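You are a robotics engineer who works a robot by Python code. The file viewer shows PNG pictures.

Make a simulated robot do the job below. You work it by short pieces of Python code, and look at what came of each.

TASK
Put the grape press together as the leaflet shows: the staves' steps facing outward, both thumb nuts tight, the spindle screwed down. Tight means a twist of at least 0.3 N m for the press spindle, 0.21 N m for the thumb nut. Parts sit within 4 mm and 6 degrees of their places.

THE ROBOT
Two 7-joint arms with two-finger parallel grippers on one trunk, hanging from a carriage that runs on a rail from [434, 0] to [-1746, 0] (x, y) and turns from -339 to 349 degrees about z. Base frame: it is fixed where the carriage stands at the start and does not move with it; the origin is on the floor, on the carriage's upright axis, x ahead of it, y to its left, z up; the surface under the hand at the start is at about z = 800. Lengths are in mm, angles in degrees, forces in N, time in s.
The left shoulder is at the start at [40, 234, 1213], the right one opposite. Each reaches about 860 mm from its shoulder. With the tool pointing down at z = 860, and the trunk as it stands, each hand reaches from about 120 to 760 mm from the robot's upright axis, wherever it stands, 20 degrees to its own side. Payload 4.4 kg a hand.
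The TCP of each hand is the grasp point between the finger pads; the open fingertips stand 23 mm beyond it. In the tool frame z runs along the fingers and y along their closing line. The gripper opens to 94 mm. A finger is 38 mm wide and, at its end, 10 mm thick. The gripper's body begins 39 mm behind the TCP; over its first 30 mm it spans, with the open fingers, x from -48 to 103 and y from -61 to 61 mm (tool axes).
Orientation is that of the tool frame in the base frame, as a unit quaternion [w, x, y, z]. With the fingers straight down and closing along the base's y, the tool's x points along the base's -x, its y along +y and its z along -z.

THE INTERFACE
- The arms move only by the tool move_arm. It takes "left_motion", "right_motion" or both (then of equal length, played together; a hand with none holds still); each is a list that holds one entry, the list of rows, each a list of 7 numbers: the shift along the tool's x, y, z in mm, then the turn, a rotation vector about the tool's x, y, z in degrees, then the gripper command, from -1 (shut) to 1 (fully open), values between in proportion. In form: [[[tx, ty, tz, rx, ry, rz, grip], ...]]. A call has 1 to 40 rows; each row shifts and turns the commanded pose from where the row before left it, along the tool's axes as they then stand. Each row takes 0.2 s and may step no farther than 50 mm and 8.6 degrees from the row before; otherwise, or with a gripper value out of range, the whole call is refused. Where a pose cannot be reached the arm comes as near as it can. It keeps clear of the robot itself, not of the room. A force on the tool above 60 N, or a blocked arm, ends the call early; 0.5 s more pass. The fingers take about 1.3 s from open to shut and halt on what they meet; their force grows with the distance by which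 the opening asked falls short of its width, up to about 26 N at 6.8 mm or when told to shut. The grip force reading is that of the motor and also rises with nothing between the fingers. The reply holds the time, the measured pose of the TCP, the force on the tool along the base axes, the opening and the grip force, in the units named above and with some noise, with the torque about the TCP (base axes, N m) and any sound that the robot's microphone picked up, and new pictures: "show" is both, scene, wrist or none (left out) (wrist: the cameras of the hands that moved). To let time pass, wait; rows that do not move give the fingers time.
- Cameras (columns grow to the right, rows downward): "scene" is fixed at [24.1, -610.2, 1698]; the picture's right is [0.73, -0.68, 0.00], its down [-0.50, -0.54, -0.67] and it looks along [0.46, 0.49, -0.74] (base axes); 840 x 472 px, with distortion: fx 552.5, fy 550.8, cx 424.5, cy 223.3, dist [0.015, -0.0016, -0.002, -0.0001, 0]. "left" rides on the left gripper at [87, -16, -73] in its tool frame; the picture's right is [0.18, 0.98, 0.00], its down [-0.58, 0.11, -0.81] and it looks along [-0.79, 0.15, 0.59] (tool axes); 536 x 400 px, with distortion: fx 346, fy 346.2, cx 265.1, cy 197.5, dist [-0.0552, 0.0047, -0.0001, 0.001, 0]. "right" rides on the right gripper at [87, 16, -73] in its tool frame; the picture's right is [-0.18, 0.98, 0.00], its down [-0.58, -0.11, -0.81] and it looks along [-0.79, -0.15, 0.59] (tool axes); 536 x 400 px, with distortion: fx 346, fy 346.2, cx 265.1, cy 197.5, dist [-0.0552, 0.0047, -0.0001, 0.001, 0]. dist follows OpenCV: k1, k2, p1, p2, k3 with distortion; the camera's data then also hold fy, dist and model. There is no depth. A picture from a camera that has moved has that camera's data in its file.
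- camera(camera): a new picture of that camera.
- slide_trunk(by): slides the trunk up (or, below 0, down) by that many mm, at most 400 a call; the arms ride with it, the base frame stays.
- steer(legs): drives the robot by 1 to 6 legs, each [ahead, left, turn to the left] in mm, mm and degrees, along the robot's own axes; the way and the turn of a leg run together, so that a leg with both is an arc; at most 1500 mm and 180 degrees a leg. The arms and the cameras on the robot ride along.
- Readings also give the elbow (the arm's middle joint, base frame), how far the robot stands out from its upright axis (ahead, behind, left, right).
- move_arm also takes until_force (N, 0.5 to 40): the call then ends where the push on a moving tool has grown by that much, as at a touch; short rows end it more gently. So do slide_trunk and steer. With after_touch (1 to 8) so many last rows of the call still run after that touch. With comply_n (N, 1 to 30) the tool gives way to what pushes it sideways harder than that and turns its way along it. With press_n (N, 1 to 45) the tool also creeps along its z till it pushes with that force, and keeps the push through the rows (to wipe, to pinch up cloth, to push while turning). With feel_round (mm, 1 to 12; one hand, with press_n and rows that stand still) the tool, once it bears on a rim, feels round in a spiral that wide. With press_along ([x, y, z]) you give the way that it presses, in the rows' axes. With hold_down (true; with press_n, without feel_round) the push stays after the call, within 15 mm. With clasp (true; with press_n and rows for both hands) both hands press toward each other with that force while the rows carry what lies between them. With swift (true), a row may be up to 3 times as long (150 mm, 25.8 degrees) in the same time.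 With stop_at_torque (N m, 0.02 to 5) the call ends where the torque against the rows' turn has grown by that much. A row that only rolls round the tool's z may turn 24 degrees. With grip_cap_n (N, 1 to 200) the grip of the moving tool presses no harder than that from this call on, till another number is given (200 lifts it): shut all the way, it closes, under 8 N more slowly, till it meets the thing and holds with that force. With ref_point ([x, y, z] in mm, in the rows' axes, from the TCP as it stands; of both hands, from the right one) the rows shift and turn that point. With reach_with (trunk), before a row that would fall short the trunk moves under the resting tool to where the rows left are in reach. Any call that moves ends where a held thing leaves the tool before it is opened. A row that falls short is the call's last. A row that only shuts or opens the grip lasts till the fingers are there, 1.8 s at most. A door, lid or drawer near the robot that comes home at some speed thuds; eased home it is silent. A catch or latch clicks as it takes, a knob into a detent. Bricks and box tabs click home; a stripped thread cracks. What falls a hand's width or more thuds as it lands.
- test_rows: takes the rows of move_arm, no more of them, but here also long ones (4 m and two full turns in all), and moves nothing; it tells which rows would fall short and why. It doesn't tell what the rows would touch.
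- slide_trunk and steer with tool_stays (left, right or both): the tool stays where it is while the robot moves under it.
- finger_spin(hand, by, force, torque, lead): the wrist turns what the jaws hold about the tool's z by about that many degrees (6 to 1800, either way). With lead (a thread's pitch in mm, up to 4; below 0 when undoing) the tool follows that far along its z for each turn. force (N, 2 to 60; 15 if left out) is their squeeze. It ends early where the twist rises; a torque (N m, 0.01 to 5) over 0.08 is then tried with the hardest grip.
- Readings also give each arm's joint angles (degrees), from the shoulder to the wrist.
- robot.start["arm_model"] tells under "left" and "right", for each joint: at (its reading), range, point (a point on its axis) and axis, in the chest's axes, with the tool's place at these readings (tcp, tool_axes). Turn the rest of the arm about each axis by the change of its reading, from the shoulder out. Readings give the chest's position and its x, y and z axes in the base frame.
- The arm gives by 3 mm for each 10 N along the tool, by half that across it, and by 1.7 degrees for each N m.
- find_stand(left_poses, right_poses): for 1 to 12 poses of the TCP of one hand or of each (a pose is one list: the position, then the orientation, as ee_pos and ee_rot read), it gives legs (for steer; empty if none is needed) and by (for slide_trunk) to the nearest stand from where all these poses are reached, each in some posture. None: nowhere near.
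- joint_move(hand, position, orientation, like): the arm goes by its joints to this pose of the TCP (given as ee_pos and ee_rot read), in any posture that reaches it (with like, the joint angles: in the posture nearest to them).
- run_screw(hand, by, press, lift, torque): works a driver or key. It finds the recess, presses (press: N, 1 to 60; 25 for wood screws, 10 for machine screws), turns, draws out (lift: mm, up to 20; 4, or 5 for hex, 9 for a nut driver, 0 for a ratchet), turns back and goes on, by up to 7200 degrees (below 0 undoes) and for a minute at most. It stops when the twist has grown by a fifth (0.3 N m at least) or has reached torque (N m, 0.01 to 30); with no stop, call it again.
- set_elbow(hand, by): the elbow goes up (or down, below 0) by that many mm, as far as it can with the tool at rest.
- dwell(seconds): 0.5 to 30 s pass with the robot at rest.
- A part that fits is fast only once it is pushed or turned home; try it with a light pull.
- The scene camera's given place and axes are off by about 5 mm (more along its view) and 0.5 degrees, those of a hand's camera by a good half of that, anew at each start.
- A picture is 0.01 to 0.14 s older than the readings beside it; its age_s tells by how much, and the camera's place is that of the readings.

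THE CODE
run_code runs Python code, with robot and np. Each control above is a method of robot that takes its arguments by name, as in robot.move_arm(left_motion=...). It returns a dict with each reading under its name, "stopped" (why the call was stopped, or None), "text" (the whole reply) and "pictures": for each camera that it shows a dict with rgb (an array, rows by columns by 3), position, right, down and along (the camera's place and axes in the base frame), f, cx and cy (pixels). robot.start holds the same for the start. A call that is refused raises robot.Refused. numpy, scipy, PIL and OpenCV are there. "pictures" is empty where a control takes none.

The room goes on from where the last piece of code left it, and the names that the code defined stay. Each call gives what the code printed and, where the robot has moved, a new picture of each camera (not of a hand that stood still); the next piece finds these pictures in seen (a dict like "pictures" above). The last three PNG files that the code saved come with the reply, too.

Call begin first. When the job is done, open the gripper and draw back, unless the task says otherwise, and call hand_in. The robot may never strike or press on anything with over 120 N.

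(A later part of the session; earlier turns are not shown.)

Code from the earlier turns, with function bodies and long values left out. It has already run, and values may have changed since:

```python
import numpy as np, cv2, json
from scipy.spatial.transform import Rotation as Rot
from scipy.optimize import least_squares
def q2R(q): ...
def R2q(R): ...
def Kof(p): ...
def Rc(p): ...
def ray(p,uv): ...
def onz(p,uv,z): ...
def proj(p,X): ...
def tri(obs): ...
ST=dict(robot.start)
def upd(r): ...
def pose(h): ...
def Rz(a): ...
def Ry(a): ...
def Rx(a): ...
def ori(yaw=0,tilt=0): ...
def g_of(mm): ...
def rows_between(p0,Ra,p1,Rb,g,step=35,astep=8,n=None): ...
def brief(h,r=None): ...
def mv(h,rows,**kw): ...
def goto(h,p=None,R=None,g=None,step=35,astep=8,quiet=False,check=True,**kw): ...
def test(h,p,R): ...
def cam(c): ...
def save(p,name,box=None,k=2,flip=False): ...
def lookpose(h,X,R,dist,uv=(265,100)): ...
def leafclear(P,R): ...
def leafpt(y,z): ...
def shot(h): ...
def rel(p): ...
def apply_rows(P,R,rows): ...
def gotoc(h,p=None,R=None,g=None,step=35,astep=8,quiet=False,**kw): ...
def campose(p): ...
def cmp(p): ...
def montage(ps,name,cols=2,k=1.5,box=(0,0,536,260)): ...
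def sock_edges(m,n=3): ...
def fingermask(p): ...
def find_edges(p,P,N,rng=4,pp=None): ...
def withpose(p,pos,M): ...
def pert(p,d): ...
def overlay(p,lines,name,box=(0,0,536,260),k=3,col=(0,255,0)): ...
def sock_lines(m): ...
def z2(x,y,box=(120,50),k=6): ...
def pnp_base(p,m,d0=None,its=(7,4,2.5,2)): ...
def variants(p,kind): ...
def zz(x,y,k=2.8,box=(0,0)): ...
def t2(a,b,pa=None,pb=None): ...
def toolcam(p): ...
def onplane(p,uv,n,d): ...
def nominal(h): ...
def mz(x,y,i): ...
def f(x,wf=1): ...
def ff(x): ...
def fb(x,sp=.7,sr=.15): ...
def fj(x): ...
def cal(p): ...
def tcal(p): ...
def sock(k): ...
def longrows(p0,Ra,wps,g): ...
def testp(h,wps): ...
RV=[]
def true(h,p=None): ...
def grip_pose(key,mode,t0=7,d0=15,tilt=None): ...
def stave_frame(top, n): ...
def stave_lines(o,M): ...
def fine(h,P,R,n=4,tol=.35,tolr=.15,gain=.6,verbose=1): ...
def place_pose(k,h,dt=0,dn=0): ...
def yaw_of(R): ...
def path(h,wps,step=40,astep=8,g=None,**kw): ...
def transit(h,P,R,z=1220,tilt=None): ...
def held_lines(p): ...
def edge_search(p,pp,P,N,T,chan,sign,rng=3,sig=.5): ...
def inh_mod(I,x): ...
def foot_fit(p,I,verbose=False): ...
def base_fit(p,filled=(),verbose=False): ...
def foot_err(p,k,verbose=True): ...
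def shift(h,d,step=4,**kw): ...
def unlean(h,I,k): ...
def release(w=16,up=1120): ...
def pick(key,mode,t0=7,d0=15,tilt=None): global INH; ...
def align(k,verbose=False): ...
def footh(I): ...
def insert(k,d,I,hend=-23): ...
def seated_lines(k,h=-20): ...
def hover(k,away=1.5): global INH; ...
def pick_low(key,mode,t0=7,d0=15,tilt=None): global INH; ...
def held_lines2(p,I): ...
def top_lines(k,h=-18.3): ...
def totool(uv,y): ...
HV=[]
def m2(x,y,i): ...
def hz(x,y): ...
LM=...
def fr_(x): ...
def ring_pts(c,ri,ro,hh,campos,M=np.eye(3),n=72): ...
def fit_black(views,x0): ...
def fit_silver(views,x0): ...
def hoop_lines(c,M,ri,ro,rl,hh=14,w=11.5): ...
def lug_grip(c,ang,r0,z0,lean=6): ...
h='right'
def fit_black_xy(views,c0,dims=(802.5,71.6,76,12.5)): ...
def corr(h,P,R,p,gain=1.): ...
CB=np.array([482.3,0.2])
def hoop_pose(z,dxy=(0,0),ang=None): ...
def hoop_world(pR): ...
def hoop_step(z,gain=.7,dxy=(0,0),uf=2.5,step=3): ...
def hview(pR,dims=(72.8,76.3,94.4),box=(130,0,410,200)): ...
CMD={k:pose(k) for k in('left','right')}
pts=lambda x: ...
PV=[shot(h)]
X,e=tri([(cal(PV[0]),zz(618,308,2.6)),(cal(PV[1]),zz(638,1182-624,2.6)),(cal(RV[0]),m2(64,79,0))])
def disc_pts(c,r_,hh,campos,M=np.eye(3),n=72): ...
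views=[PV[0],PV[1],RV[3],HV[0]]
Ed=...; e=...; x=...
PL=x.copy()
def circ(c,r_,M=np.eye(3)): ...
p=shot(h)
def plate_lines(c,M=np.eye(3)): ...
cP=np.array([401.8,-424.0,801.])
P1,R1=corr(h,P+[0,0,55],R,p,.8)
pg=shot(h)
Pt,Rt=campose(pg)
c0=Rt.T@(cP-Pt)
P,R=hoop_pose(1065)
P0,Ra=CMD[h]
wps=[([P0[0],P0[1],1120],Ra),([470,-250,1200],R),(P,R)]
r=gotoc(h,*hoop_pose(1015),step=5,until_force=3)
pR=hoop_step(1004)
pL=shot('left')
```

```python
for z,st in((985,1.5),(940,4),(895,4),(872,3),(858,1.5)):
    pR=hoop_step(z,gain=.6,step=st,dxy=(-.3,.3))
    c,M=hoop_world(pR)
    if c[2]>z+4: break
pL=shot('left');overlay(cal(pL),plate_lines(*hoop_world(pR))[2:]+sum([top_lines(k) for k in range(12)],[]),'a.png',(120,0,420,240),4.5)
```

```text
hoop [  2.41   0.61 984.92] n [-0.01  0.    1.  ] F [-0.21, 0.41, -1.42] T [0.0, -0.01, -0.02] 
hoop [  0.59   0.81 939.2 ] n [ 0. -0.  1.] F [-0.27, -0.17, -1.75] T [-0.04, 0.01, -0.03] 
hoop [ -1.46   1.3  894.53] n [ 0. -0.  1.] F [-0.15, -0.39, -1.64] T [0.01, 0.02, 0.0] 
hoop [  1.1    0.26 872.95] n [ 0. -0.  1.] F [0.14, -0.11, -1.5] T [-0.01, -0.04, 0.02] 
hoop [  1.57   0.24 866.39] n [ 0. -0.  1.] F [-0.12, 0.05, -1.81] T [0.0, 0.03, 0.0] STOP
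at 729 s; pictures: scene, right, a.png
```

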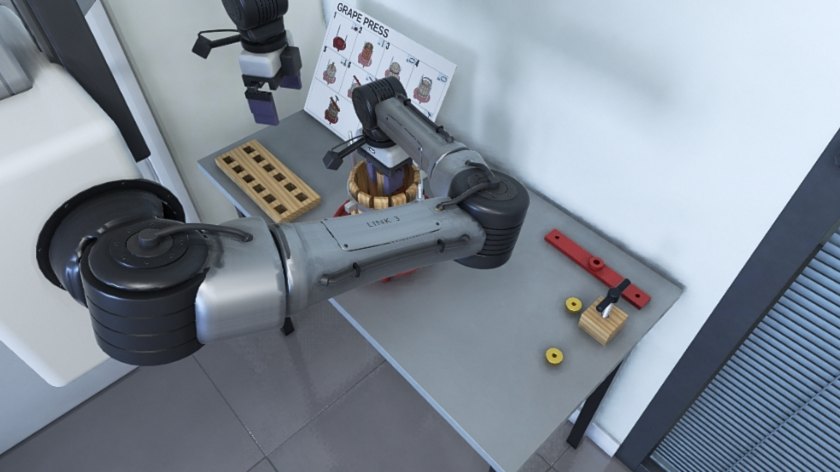

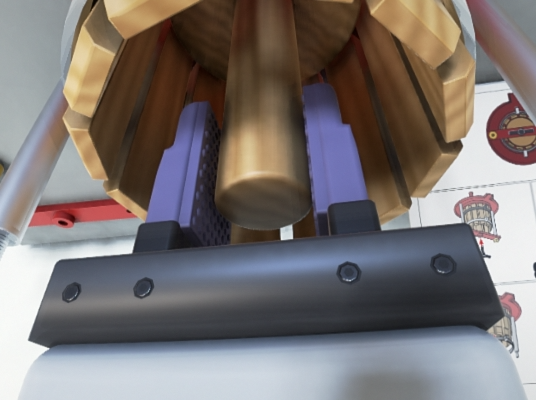

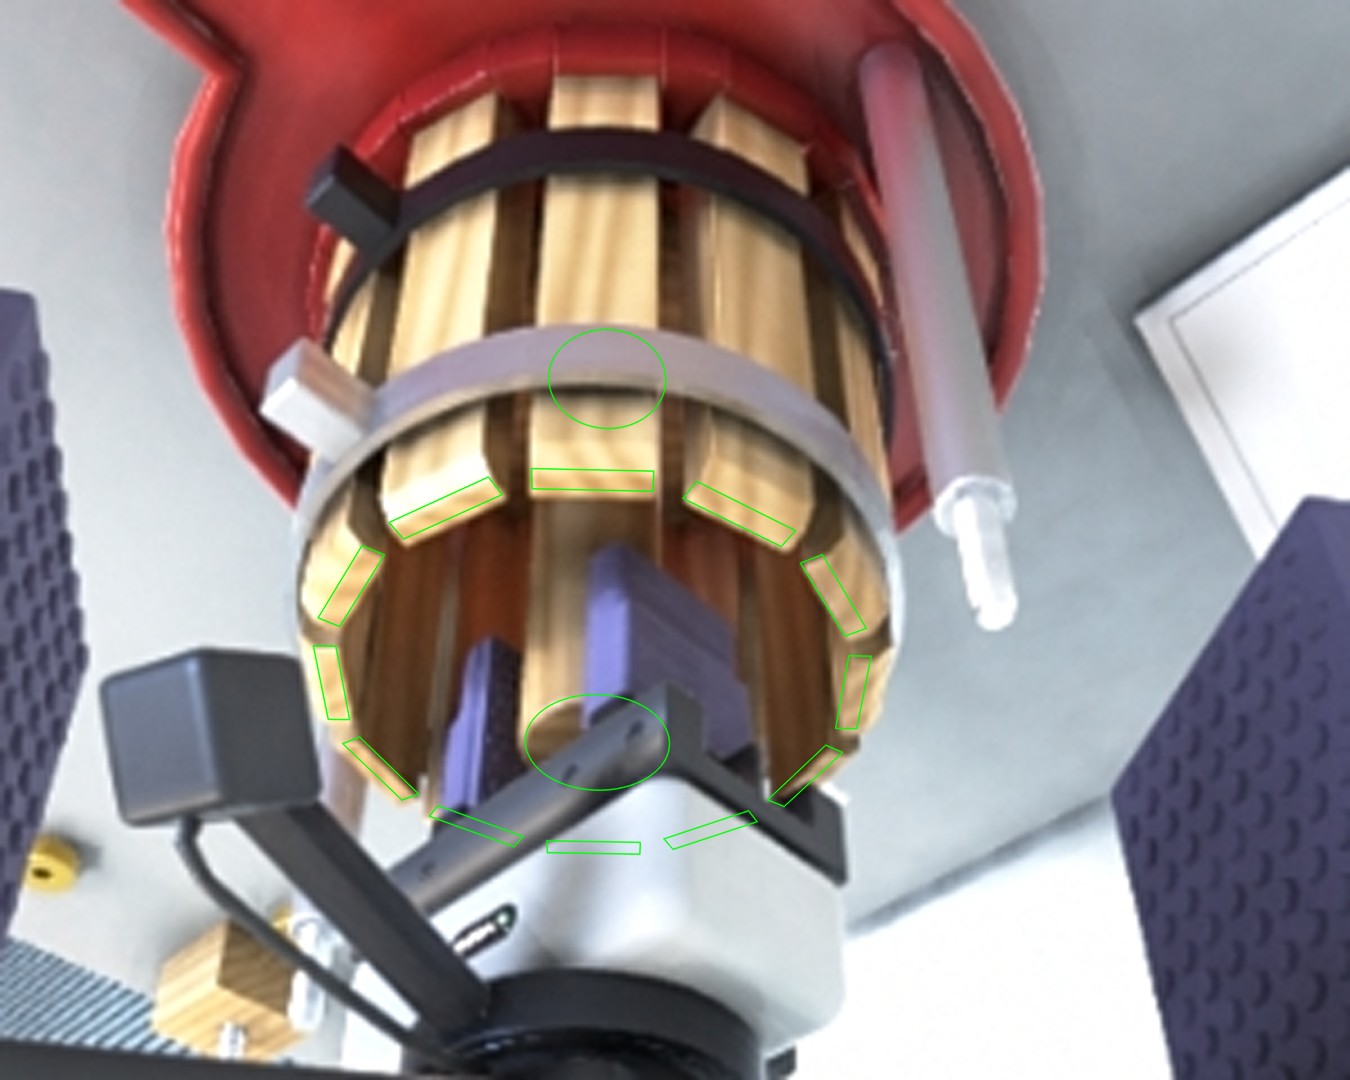

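```python
shift(h,[-1,0,0],step=1);shift(h,[0,0,-2],step=1,until_force=2)
gotoc(h,g=g_of(42));upd(robot.dwell(seconds=.5))
r=shift(h,[0,0,60],step=5,until_force=3);print(r['stopped'])
pq=shot(h);overlay(cal(pq),plate_lines(np.r_[CB,866])[2:]+sum([top_lines(k) for k in range(12)],[]),'a.png',(100,0,440,220),4)
path(h,[([482,0,1110],CMD[h][1]),([470,-280,1110],ori(0,0))])
path('left',[([330,250,1170],ori(-30,0))])
for psi in(90,-90):
    print(robot.find_stand(right_poses=[[744.5,-336.4,825,*R2q(ori(psi,0))],[482,0,1040,*R2q(ori(psi,0))]])['text'])
```

```text
right t 731.7 p [484.7  -0.4 999.4] yaw 0.2 z [ 0.  0. -1.] F [-0.4, 0.6, -0.3] T [0.01, 0.01, 0.02] open 42.5 ff 0.0 stop None
None
legs: [[225.0, 0.0, 0.0]]
by: -100.0
legs: [[225.0, 0.0, 0.0]]
by: -100.0
at 740 s; pictures: scene, right, left, a.png
```

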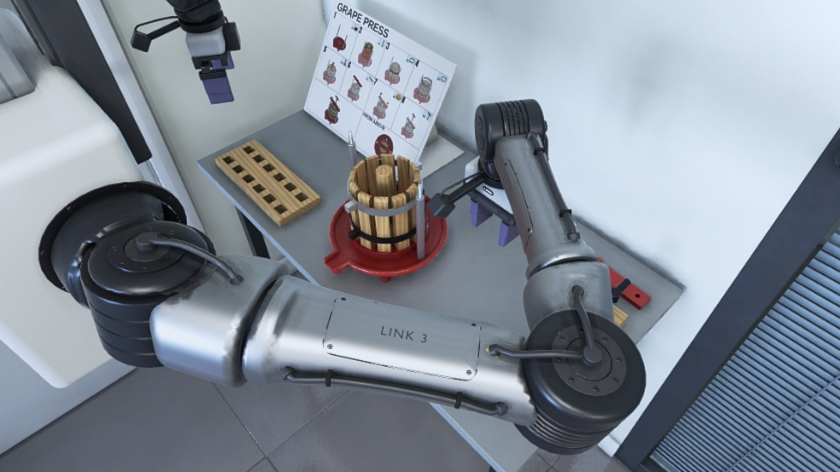

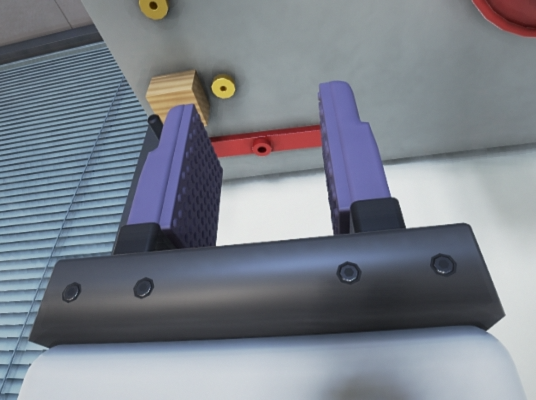

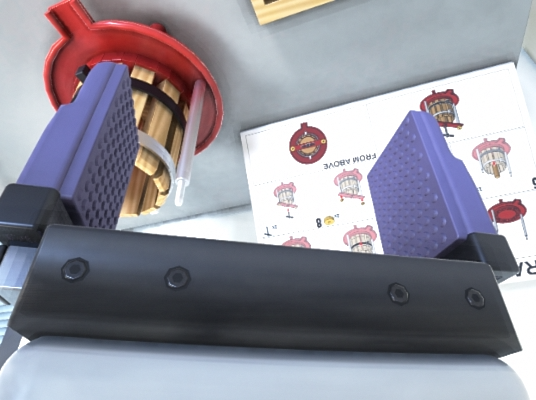

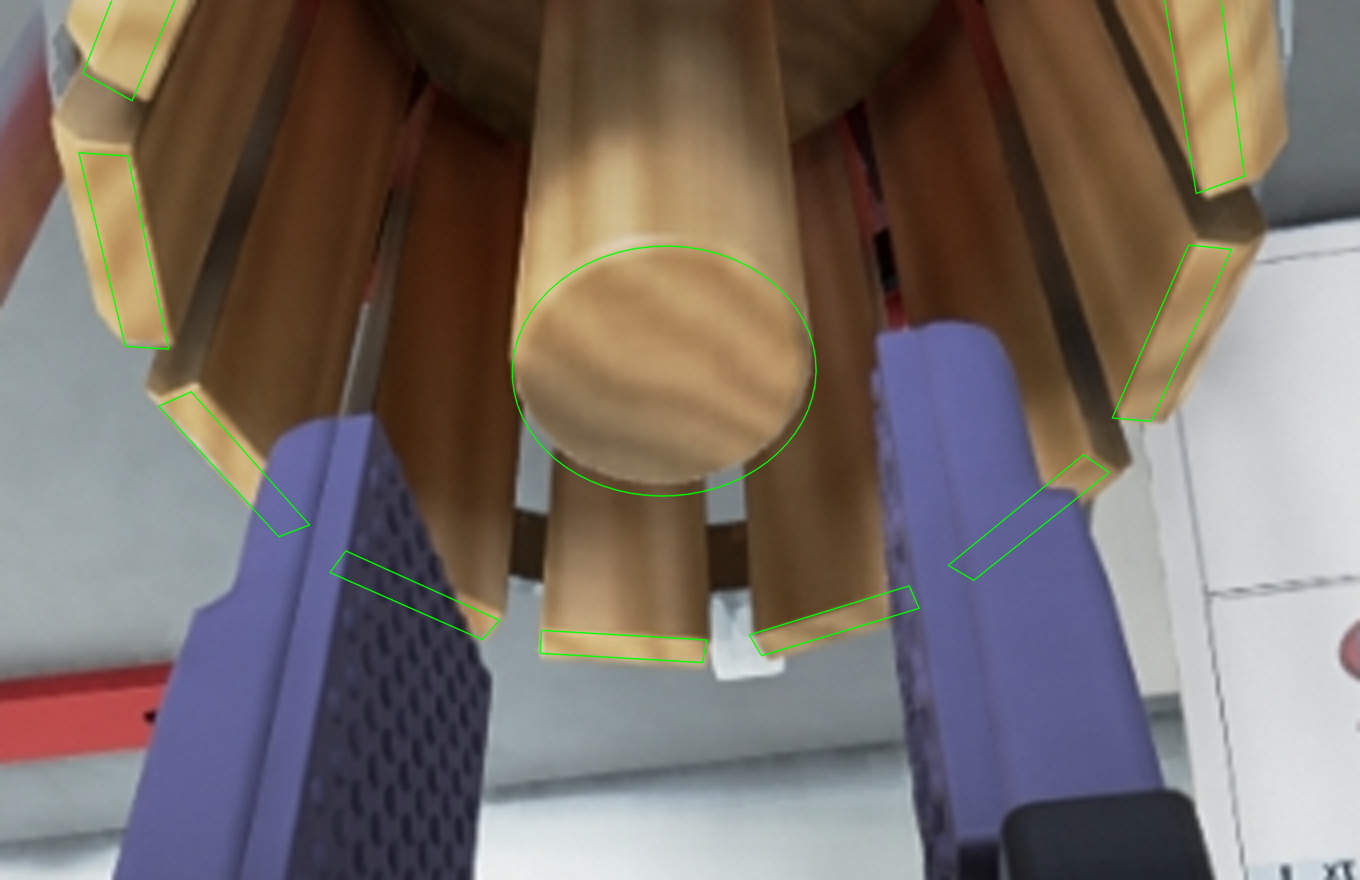

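```python
print(ST['left_elbow'],ST['stands out'])
r=upd(robot.steer(legs=[[150,0,0]]));print(r['text']);CMD={k:pose(k) for k in('left','right')}
gotoc(h,[660,-320,1000],ori(10,-15),g=1);XV=[shot(h)]
save(XV[0],'a.png',(60,0,480,260),3.2)
for k in('nut2','barA','barB','boss'):
    X,e=tri([(cal(p),uv) for p,uv in LM[k]]);uv=proj(cal(XV[0]),X);print(k,X,(uv-[60,0]+.5)*3.2-.5)
```

```text
[226.4, 558.6, 1340.2] [522.0, 94.0, 626.0, 607.0]
t: 741.2
left_ee_pos: [481.8, 248.1, 1166.9]
left_ee_rot: [0.001, 0.262, 0.965, 0.0]
left_force: [-0.1, 0.0, -0.2]
left_wrist_torque: [0.01, -0.01, 0.01]
left_opening: 94.0
left_finger_force: 0.1
left_joint angles: [105.6, 64.3, -99.4, 141.5, 97.8, -87.6, 46.3]
left_elbow: [375.1, 554.4, 1338.0]
right_ee_pos: [618.4, -281.3, 1108.0]
right_ee_rot: [0.0, 0.003, 1.0, 0.0]
right_force: [-0.6, -0.4, -0.5]
right_wrist_torque: [0.03, 0.02, -0.02]
right_opening: 42.5
right_finger_force: 0.0
right_joint angles: [77.1, 57.3, -77.3, 114.9, 84.4, -94.7, 56.8]
right_elbow: [412.8, -536.2, 1249.0]
trunk travel left (down, up): [-429.0, 341.0]
robot x, y, heading: [151.5, -0.1, -0.1]
stands out: [522.0, 94.0, 626.0, 607.0]
chest position: [151.0, 0.1, 1290.9]
chest axes: [[1.0, -0.0014, 0.0003], [0.0014, 1.0, 0.0], [-0.0003, 0.0, 1.0]]
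right t 742.4 p [ 662.6 -319.4 1002.6] yaw 10.3 z [-0.26 -0.05 -0.97] F [0.3, 0.1, 0.8] T [-0.03, 0.01, -0.02] open 94.0 ff 0.1 stop None
nut2 [ 632.84 -364.82  815.47] [491.44 -20.3 ]
barA [ 739.8  -436.08  812.48] [284.94 392.86]
barB [ 748.64 -236.33  811.5 ] [969.98 429.62]
boss [ 744.74 -336.71  821.27] [622.54 427.18]
at 743 s; pictures: scene, right, left, a.png
```

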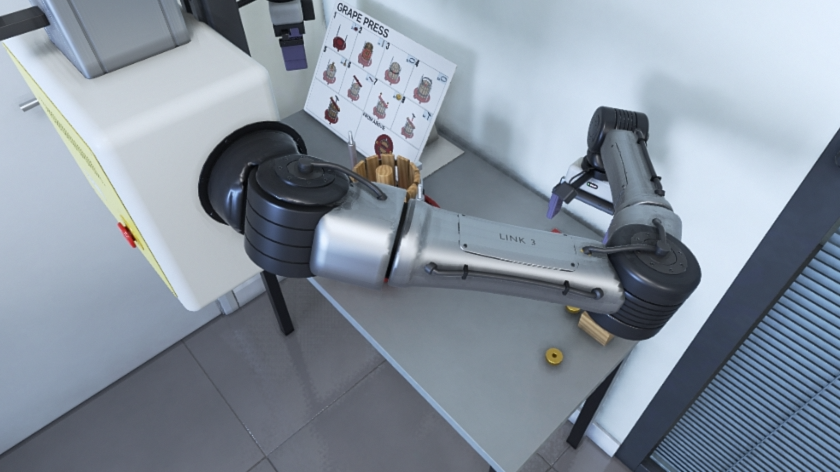

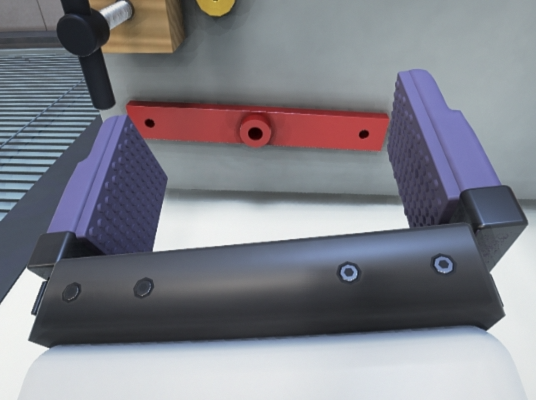

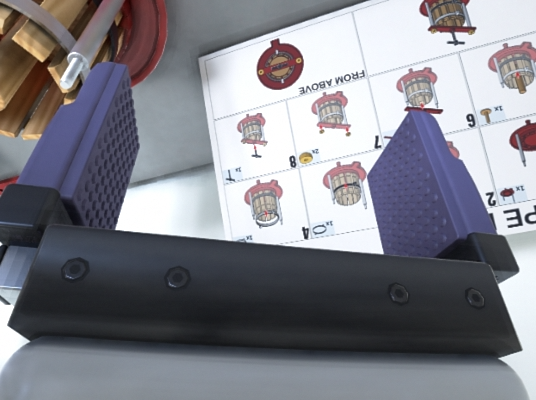

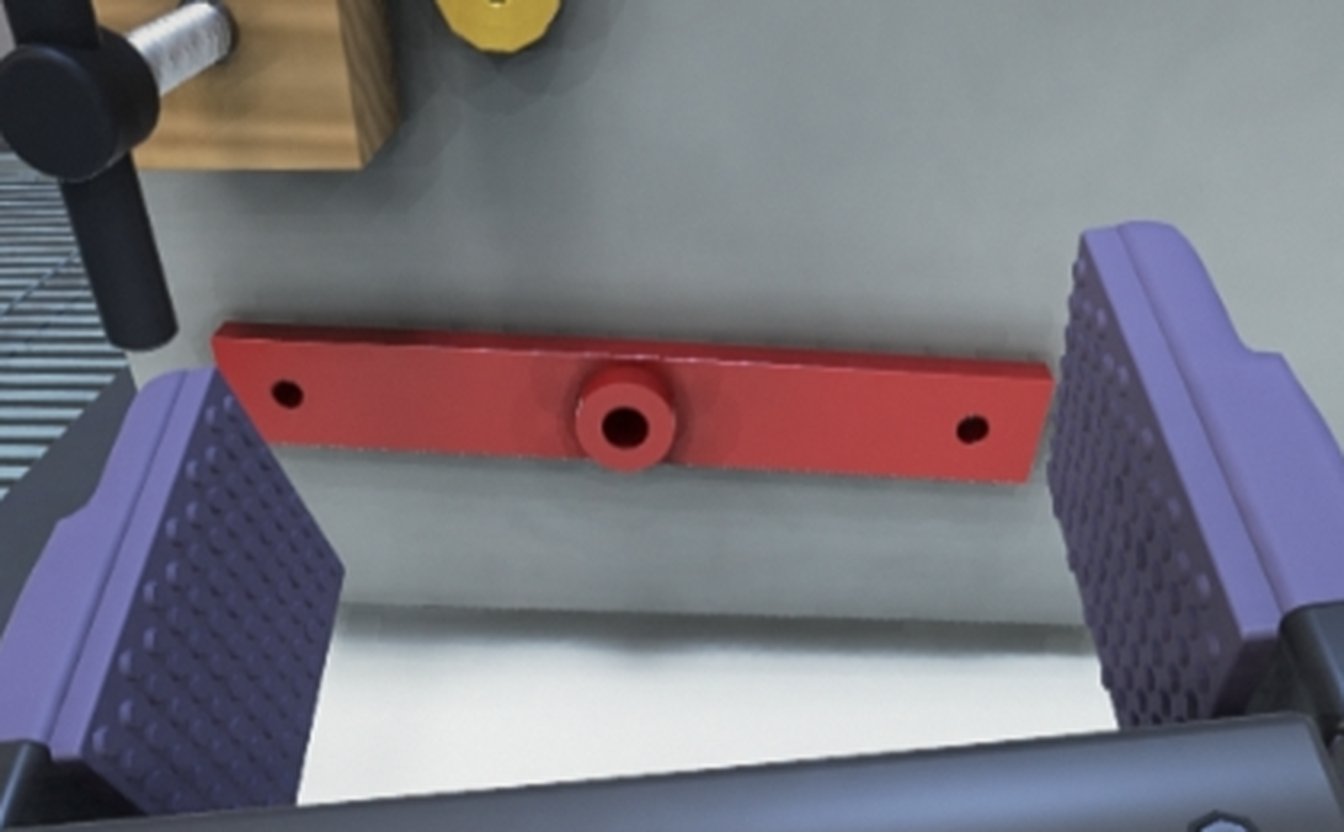

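```python
print('hub',tri([(cal(RV[2]),m2(262,475,2)),(cal(XV[0]),hz(52,112))]),'end',tri([(cal(RV[2]),m2(279,556,2)),(cal(XV[0]),hz(142,340))]))
print(onz(cal(XV[0]),[hz(287,394),hz(972,429),hz(213,338),hz(1054,380),hz(1030,482),hz(272,395),hz(303,395),hz(956,429),hz(988,429)],811.3))
print(onz(cal(XV[0]),[hz(625,428),hz(602,428),hz(648,428),hz(577,426),hz(674,428)],821))
cX=np.array([744.3,-336.2,801.]);aX=87.5
def bar_lines(c,M):
    L=[[c+M@[x,y,z] for x,y in[(-120,-18),(120,-18),(120,18),(-120,18),(-120,-18)]] for z in(0,10)]
    return L+[circ(c+M@[x,0,10],4.5,M) for x in(-100,100)]+[circ(c+M@[0,0,20],r_,M) for r_ in(6.3,13.5)]
R=ori(aX,0);P=np.r_[cX[:2],825.5]
wps=[([680,-300,1040],ori(40,-5)),(P+[0,10,190],R),(P+[0,0,110],R)];print(testp(h,wps+[(P,R)]))
path(h,wps,g=g_of(56),step=25);r=gotoc(h,P+[0,0,45],R,step=5,until_force=4)
p=shot(h);Pt,Rt=campose(p);print(P+[0,0,45]-Pt,Rot.from_matrix(R@Rt.T).as_rotvec(degrees=True))
overlay(cal(p),bar_lines(cX,Rz(aX)),'a.png',(110,0,430,240),4.3)
```

```text
hub (array([ 637.25, -423.71,  911.21]), [array([0. , 0.1]), array([-0. , -0.1])]) end (array([ 681.14, -424.87,  902.25]), [array([0.4, 1.2]), array([-0.6, -1.6])])
[[ 740.78 -436.03  811.3 ]
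 [ 748.53 -235.72  811.3 ]
 [ 723.29 -454.04  811.3 ]
 [ 732.41 -215.38  811.3 ]
 [ 765.92 -215.31  811.3 ]
 [ 741.14 -440.64  811.3 ]
 [ 741.05 -431.28  811.3 ]
 [ 748.65 -240.35  811.3 ]
 [ 748.41 -231.1   811.3 ]]
[[ 745.13 -336.03  821.  ]
 [ 745.26 -342.59  821.  ]
 [ 745.01 -329.49  821.  ]
 [ 744.75 -349.7   821.  ]
 [ 744.86 -322.12  821.  ]]
every row is in reach
right t 749.2 p [ 744.8 -336.1  871.3] yaw 87.4 z [ 0.  0. -1.] F [0.1, -0.6, -0.2] T [-0.01, 0.0, 0.0] open 56.0 ff 0.0 stop None
[ 0.02  1.04 -1.7 ] [-0.07  0.01  0.12]
at 750 s; pictures: scene, right, a.png
```

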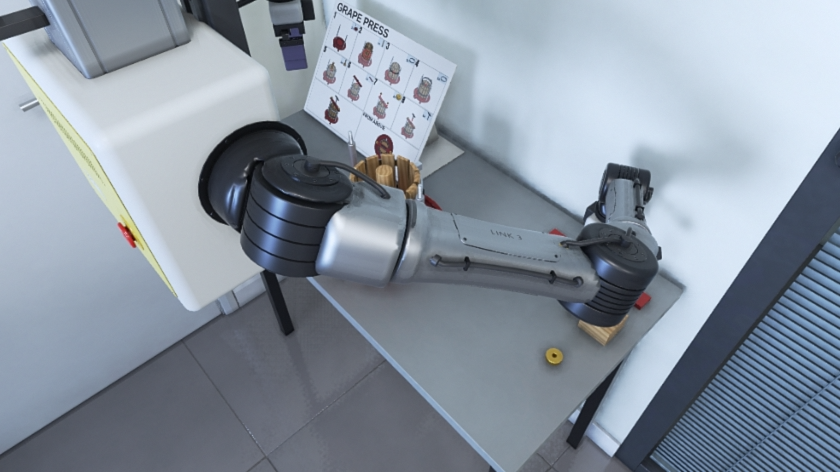

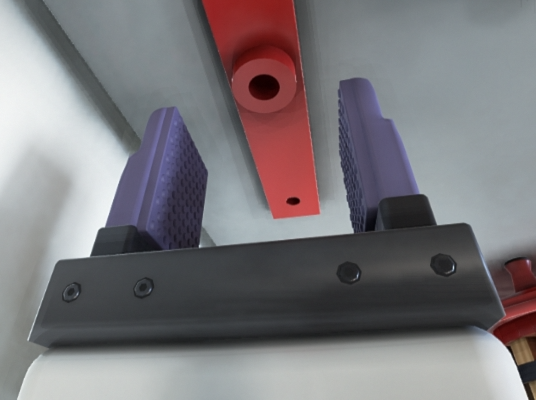

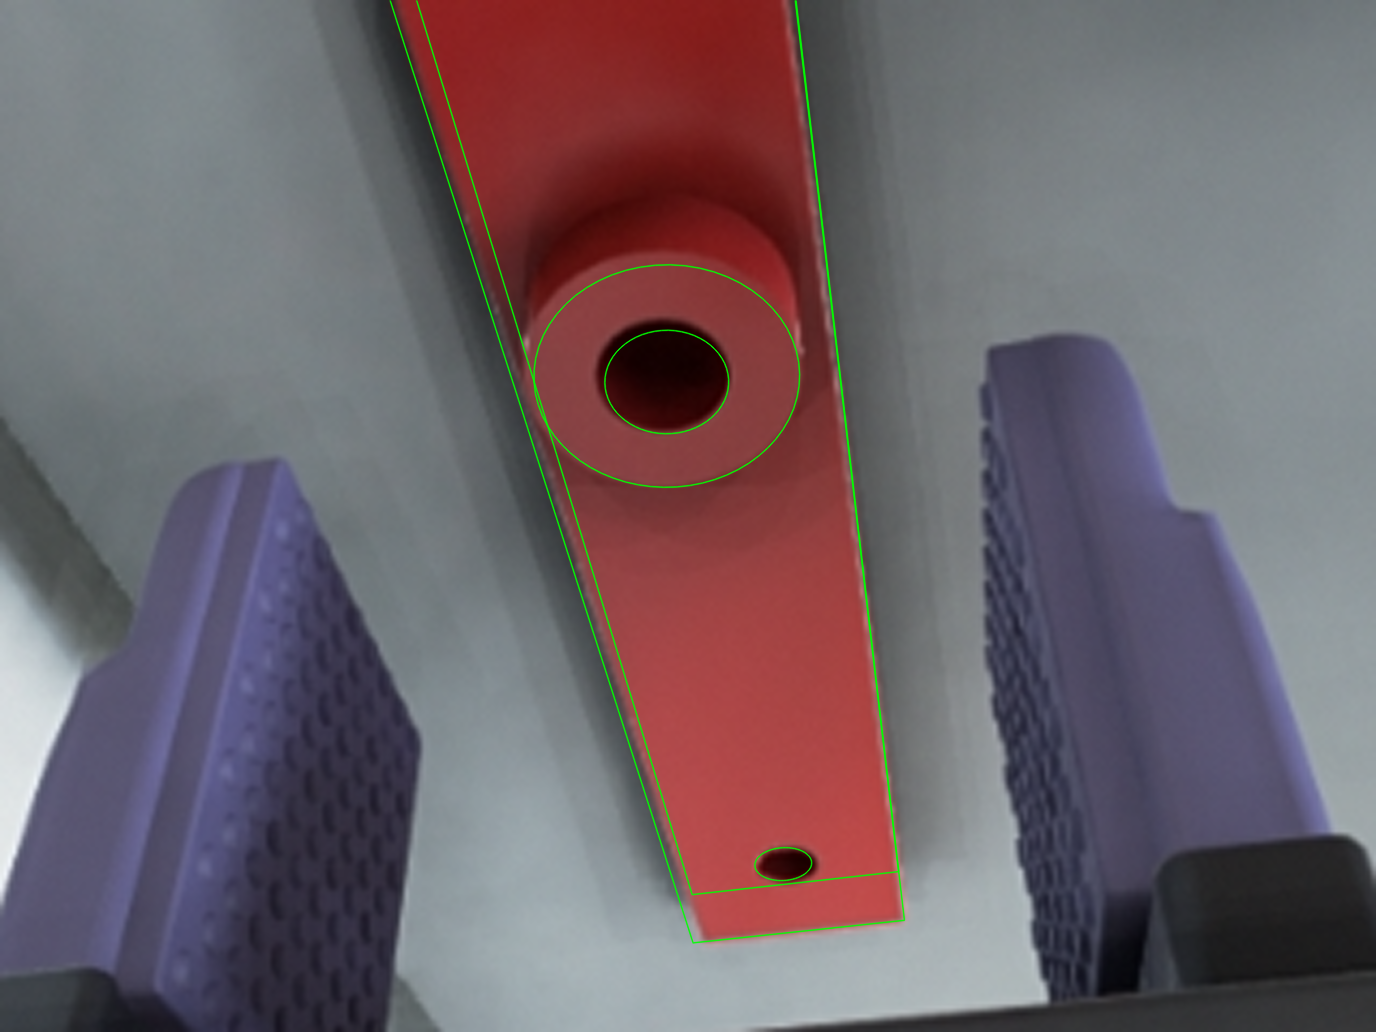

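```python
aX=87.75;cX=np.array([744.5,-336.6,801.]);R=ori(aX,0);P=np.r_[cX[:2],825.5]
P1,R1=corr(h,P+[0,0,45],R,p,.8);gotoc(h,P1-[0,0,30],R1,step=5,until_force=4)
p=shot(h);P1,R1=corr(h,P+[0,0,15],R,p,.5);r=gotoc(h,P1-[0,0,20],R1,step=2,until_force=3)
p=shot(h);Pt,Rt=campose(p);print(P-Pt,'tip z',(Pt+Rt@[0,0,23])[2]);assert (Pt+Rt@[0,0,23])[2]<804
shift(h,[0,0,1.0],step=1)
gotoc(h,g=-1);pg=shot(h);Pt,Rt=campose(pg)
c0=Rt.T@(cX-[0,0,.5]-Pt);print(c0);c0[1]=0
HIN=(c0,R.T@Rz(aX))
r=shift(h,[0,0,8],step=2);r=shift(h,[0,10,60],step=6,until_force=6);p2=shot(h);brief(h);print(ST['right_mean force'])
def bar_lines(c,M):
    L=[[c+M@[x,y,z] for x,y in[(-120,-17),(120,-17),(120,17),(-120,17),(-120,-17)]] for z in(0,10)]
    return L+[circ(c+M@[x,0,10],4.75,M) for x in(-100,100)]+[circ(c+M@[0,0,20],r_,M) for r_ in(6.6,14)]
overlay(tcal(p2),bar_lines(*HIN),'a.png',(110,0,430,250),4.3)
```

```text
right t 751.5 p [ 743.7 -334.1  838.8] yaw 87.7 z [-0.  0. -1.] F [-0.4, -1.6, 0.2] T [0.0, 0.0, 0.02] open 56.0 ff 0.0 stop None
right t 755.0 p [ 745.3 -334.1  822.3] yaw 87.7 z [ 0.  0. -1.] F [0.3, 1.2, -0.3] T [-0.02, 0.0, -0.03] open 56.0 ff 0.0 stop stopped in row 11 (right hand): the force on the tool changed by as much as was asked; the commanded pose now lies on the row's line, as far along as the tool got
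[-0.7   0.85  2.48] tip z 800.0205812881803
right t 757.0 p [ 744.3 -335.2  823.9] yaw 87.9 z [ 0.  0. -1.] F [0.9, -0.3, 0.2] T [-0.03, -0.05, 0.03] open 33.7 ff 25.7 stop None
[ 0.53 -0.74 25.23]
right t 762.1 p [ 743.6 -324.2  891.1] yaw 87.9 z [ 0.  0. -1.] F [-0.1, 0.6, -7.1] T [-0.01, 0.02, 0.01] open 33.7 ff 26.1 stop None
[0.19, -0.04, -7.09]
at 762 s; pictures: scene, right, a.png
```

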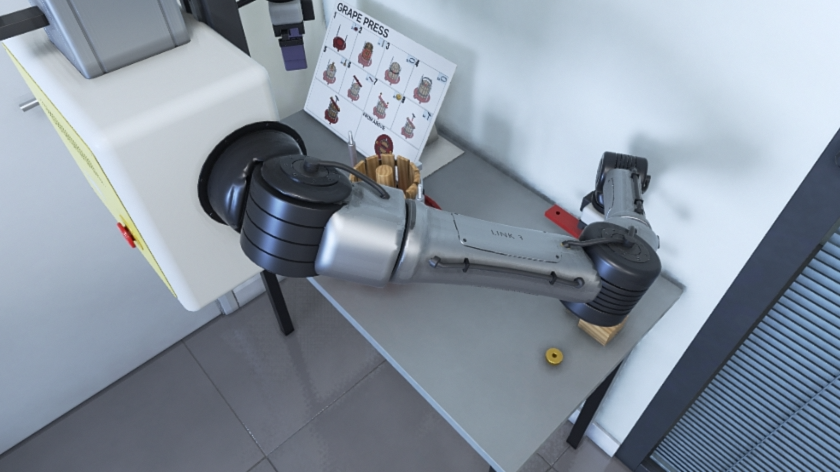

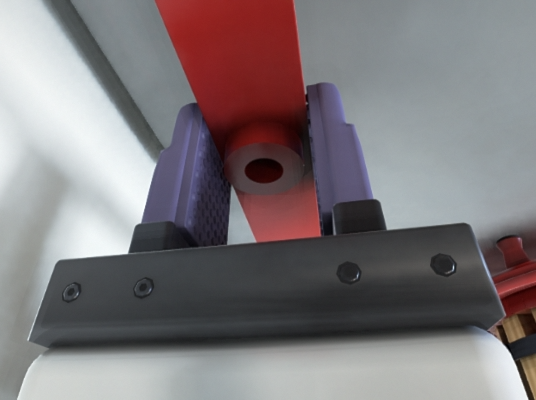

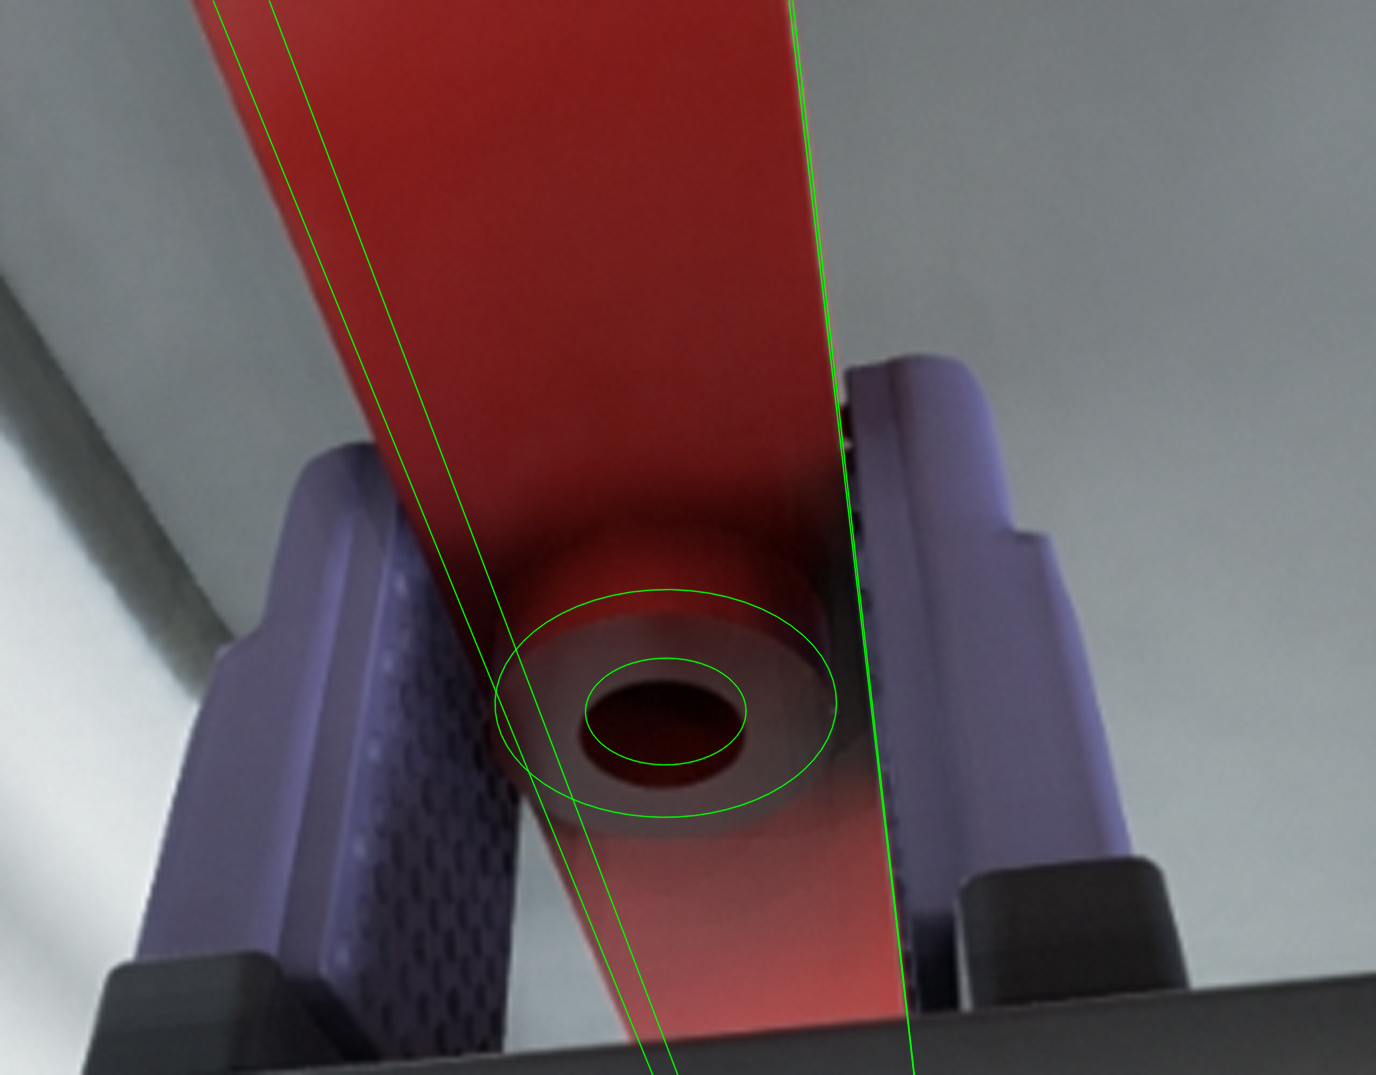

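```python
Xb=onplane(tcal(p2),zz(663,734,4.3,(110,0)),[0,0,1],24.3-20);print(Xb)
HIN=(np.array([Xb[0],Xb[1]*.5,24.3]),HIN[1])
ANG=90-0.96-0.05;CB=np.array([482.1,0.3])
P,R=hoop_pose(1075);P0,Ra=CMD[h]
wps=[([P0[0],P0[1],1100],Ra),([600,-150,1105],R),(P,R)];print(P,testp(h,wps+[hoop_pose(1015)]))
path('left',[([420,300,1170],ori(-30,0))])
r=path(h,wps,step=20);brief(h);print(ST['right_elbow'],ST['right_joint angles'])
r=gotoc(h,*hoop_pose(1056),step=3,until_force=3)
Rl=ori(-75,-8);Pl=lookpose('left',[483,60,1045],Rl,240,(265,90));print(Pl,testp('left',[(Pl,Rl)]))
```

```text
[-0.93 -0.47  4.3 ]
[ 481.85   -0.63 1099.3 ] every row is in reach
t: 762.7
left_ee_pos: [465.0, 263.1, 1168.8]
left_ee_rot: [0.001, 0.262, 0.965, 0.0]
left_force: [-0.1, 0.3, 0.0]
left_wrist_torque: [-0.03, 0.0, 0.01]
left_opening: 94.0
left_finger_force: 0.0
left_joint angles: [106.8, 68.2, -98.0, 144.0, 99.7, -89.3, 45.1]
left_elbow: [352.9, 569.1, 1328.5]
left hand out of reach, approached as far as the arm can: row 1 (row 1: joint 4 at its end (1 is at the shoulder); short by 6.0 mm and 0.0 degrees)
right_ee_pos: [743.3, -324.1, 890.8]
right_ee_rot: [0.001, -0.694, 0.72, 0.001]
right_force: [-0.2, 0.3, -7.2]
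right_wrist_torque: [0.0, 0.02, 0.01]
right_opening: 33.7
right_finger_force: 25.8
right_joint angles: [64.0, 41.2, -83.8, 71.2, 74.9, -73.3, -56.8]
right_elbow: [462.1, -454.4, 1154.5]
left joints allow a turn about the tool's z of: [210.0, -120.0]
trunk travel left (down, up): [-421.0, 349.0]
robot x, y, heading: [148.6, -2.2, -0.1]
stands out: [646.0, 94.0, 637.0, 530.0]
chest position: [149.9, -0.1, 1284.4]
chest axes: [[1.0, -0.0015, -0.0004], [0.0015, 1.0, 0.0001], [0.0004, -0.0001, 1.0]]
right t 769.7 p [ 481.4    0.7 1097.1] yaw 89.2 z [ 0. -0. -1.] F [-0.5, -0.2, -8.0] T [0.03, -0.02, -0.02] open 33.7 ff 26.3 stop None
[551.5, -313.6, 1211.8] [78.1, 17.0, -83.2, 126.3, 82.5, -99.6, 18.8]
right t 771.4 p [ 481.1    0.  1078.6] yaw 89.2 z [ 0. -0. -1.] F [-0.2, 0.0, -7.1] T [-0.01, -0.02, 0.01] open 33.7 ff 26.2 stop None
[ 463.72   92.2  1171.19] left hand would fall short: row 1 (row 1: the arm would meet the other arm; short by 40.0 mm and 9.0 degrees; the last pose is in reach with the trunk moved by -150.0 mm; with reach_with the robot looks for a place from which the rows are in reach)
at 771 s; pictures: scene, right, left
```

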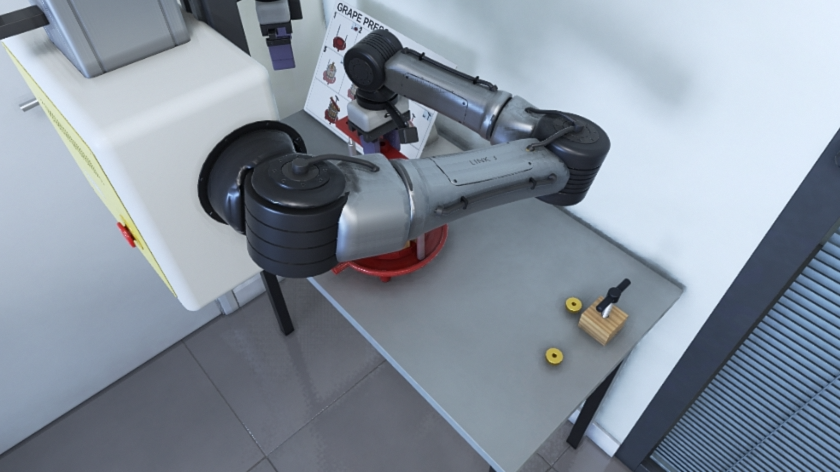

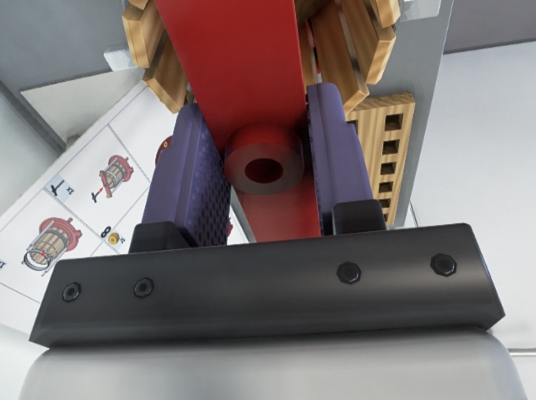

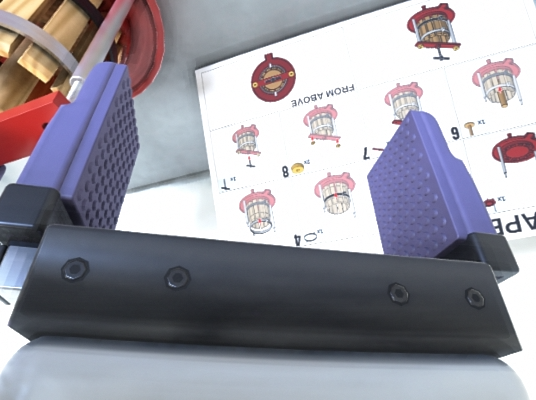

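```python
shift(h,[0,0,25],step=5)
r=upd(robot.steer(legs=[[-140,0,0]],tool_stays='both'));print(r['stopped']);brief('left');brief(h);CMD={k:pose(k) for k in('left','right')}
print(ST['robot x, y, heading'],ST['left_joint angles'])
for Rl,tgt,dist in[(ori(-75,-5),[483,100,1045],210),(ori(-10,5),[483,0,1045],250)]:
    Pl=lookpose('left',tgt,Rl,dist,(265,90));print(Pl,testp('left',[(Pl,Rl)]))
```

```text
None
left t 776.0 p [ 469.5  262.5 1169.6] yaw -30.5 z [ 0.  0. -1.] F [0.0, 0.1, -0.4] T [0.02, -0.01, 0.01] open 94.0 ff 0.1 stop None
right t 776.0 p [ 481.9   -2.1 1104.8] yaw 88.9 z [ 0. -0. -1.] F [0.5, -0.2, -7.0] T [0.02, 0.02, 0.01] open 33.7 ff 25.9 stop None
[11.5, 3.8, -0.6] [103.5, 56.8, -98.6, 117.5, 97.7, -89.0, 29.8]
[ 469.17  124.54 1143.57] every row is in reach
[ 412.01    0.96 1167.33] left hand would fall short: row 1 (row 1: the arm would meet the other arm; short by 65.0 mm and 6.0 degrees; the last pose is in reach with the trunk moved by 50.0 mm; with reach_with the robot looks for a place from which the rows are in reach)
at 776 s; pictures: scene, right, left
```

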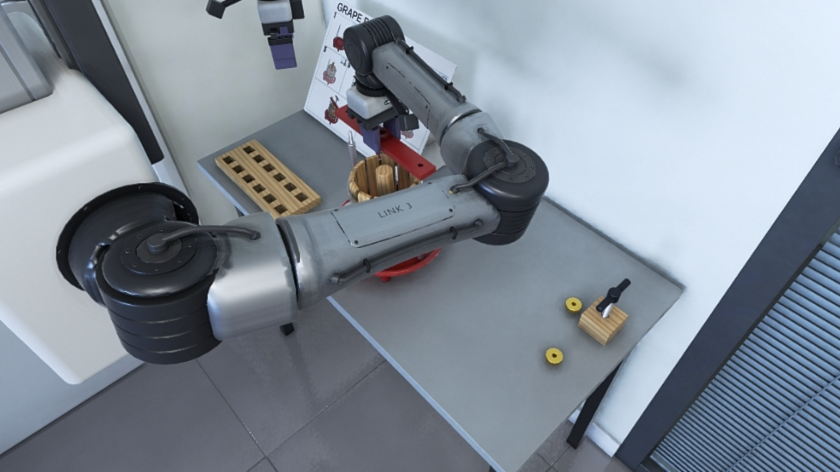

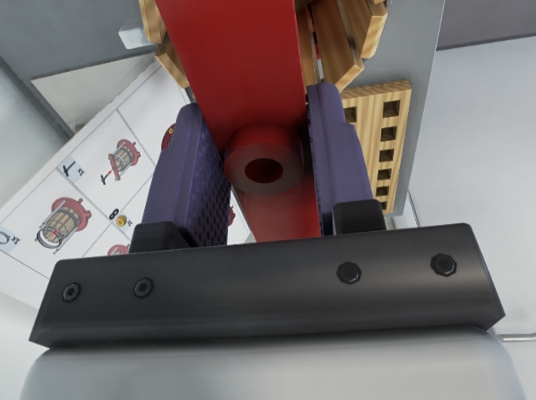

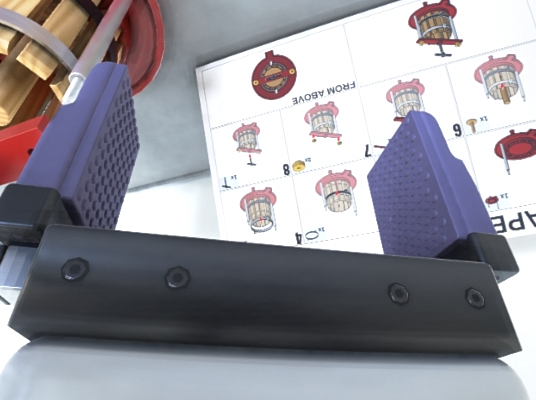

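```python
gotoc(h,*hoop_pose(1058),step=4,until_force=3,quiet=True)
pR=hoop_step(1052,gain=.8,step=2,uf=3);pR=hoop_step(1048,gain=.6,step=1.5,uf=3)
POST=[np.array([483.9,100.2]),np.array([480.3,-99.7])]
def post_lines():
    L=[]
    for q in POST: L+=[circ(np.r_[q,1016.3],8),circ(np.r_[q,1016.3],4),circ(np.r_[q,1042],4)]
    return L
Rl=ori(-100,5);Pl=lookpose('left',[483,100,1045],Rl,190,(265,110));print(Pl)
path('left',[([470,240,1150],Rl),(Pl,Rl)],step=20,until_force=5);pA=shot('left');pR=shot(h)
overlay(cal(pA),bar_lines(*hoop_world(pR))+post_lines(),'a.png',(190,40,340,190),8)
Rl2=ori(-10,5);Pl2=lookpose('left',[483,100,1045],Rl2,190,(265,110));print(Pl2,testp('left',[([420,200,1130],ori(-50,5)),(Pl2,Rl2)]))
```

```text
hoop [  -0.57    1.47 1052.56] n [-0.  0.  1.] F [0.28, 0.36, -6.97] T [0.0, 0.0, -0.02] 
hoop [  -0.99    0.03 1048.54] n [-0.  0.  1.] F [0.08, -0.31, -6.94] T [-0.01, 0.01, -0.01] 
[ 483.45  138.74 1115.41]
[ 444.26  100.45 1115.41] every row is in reach
at 790 s; pictures: scene, right, left, a.png
```

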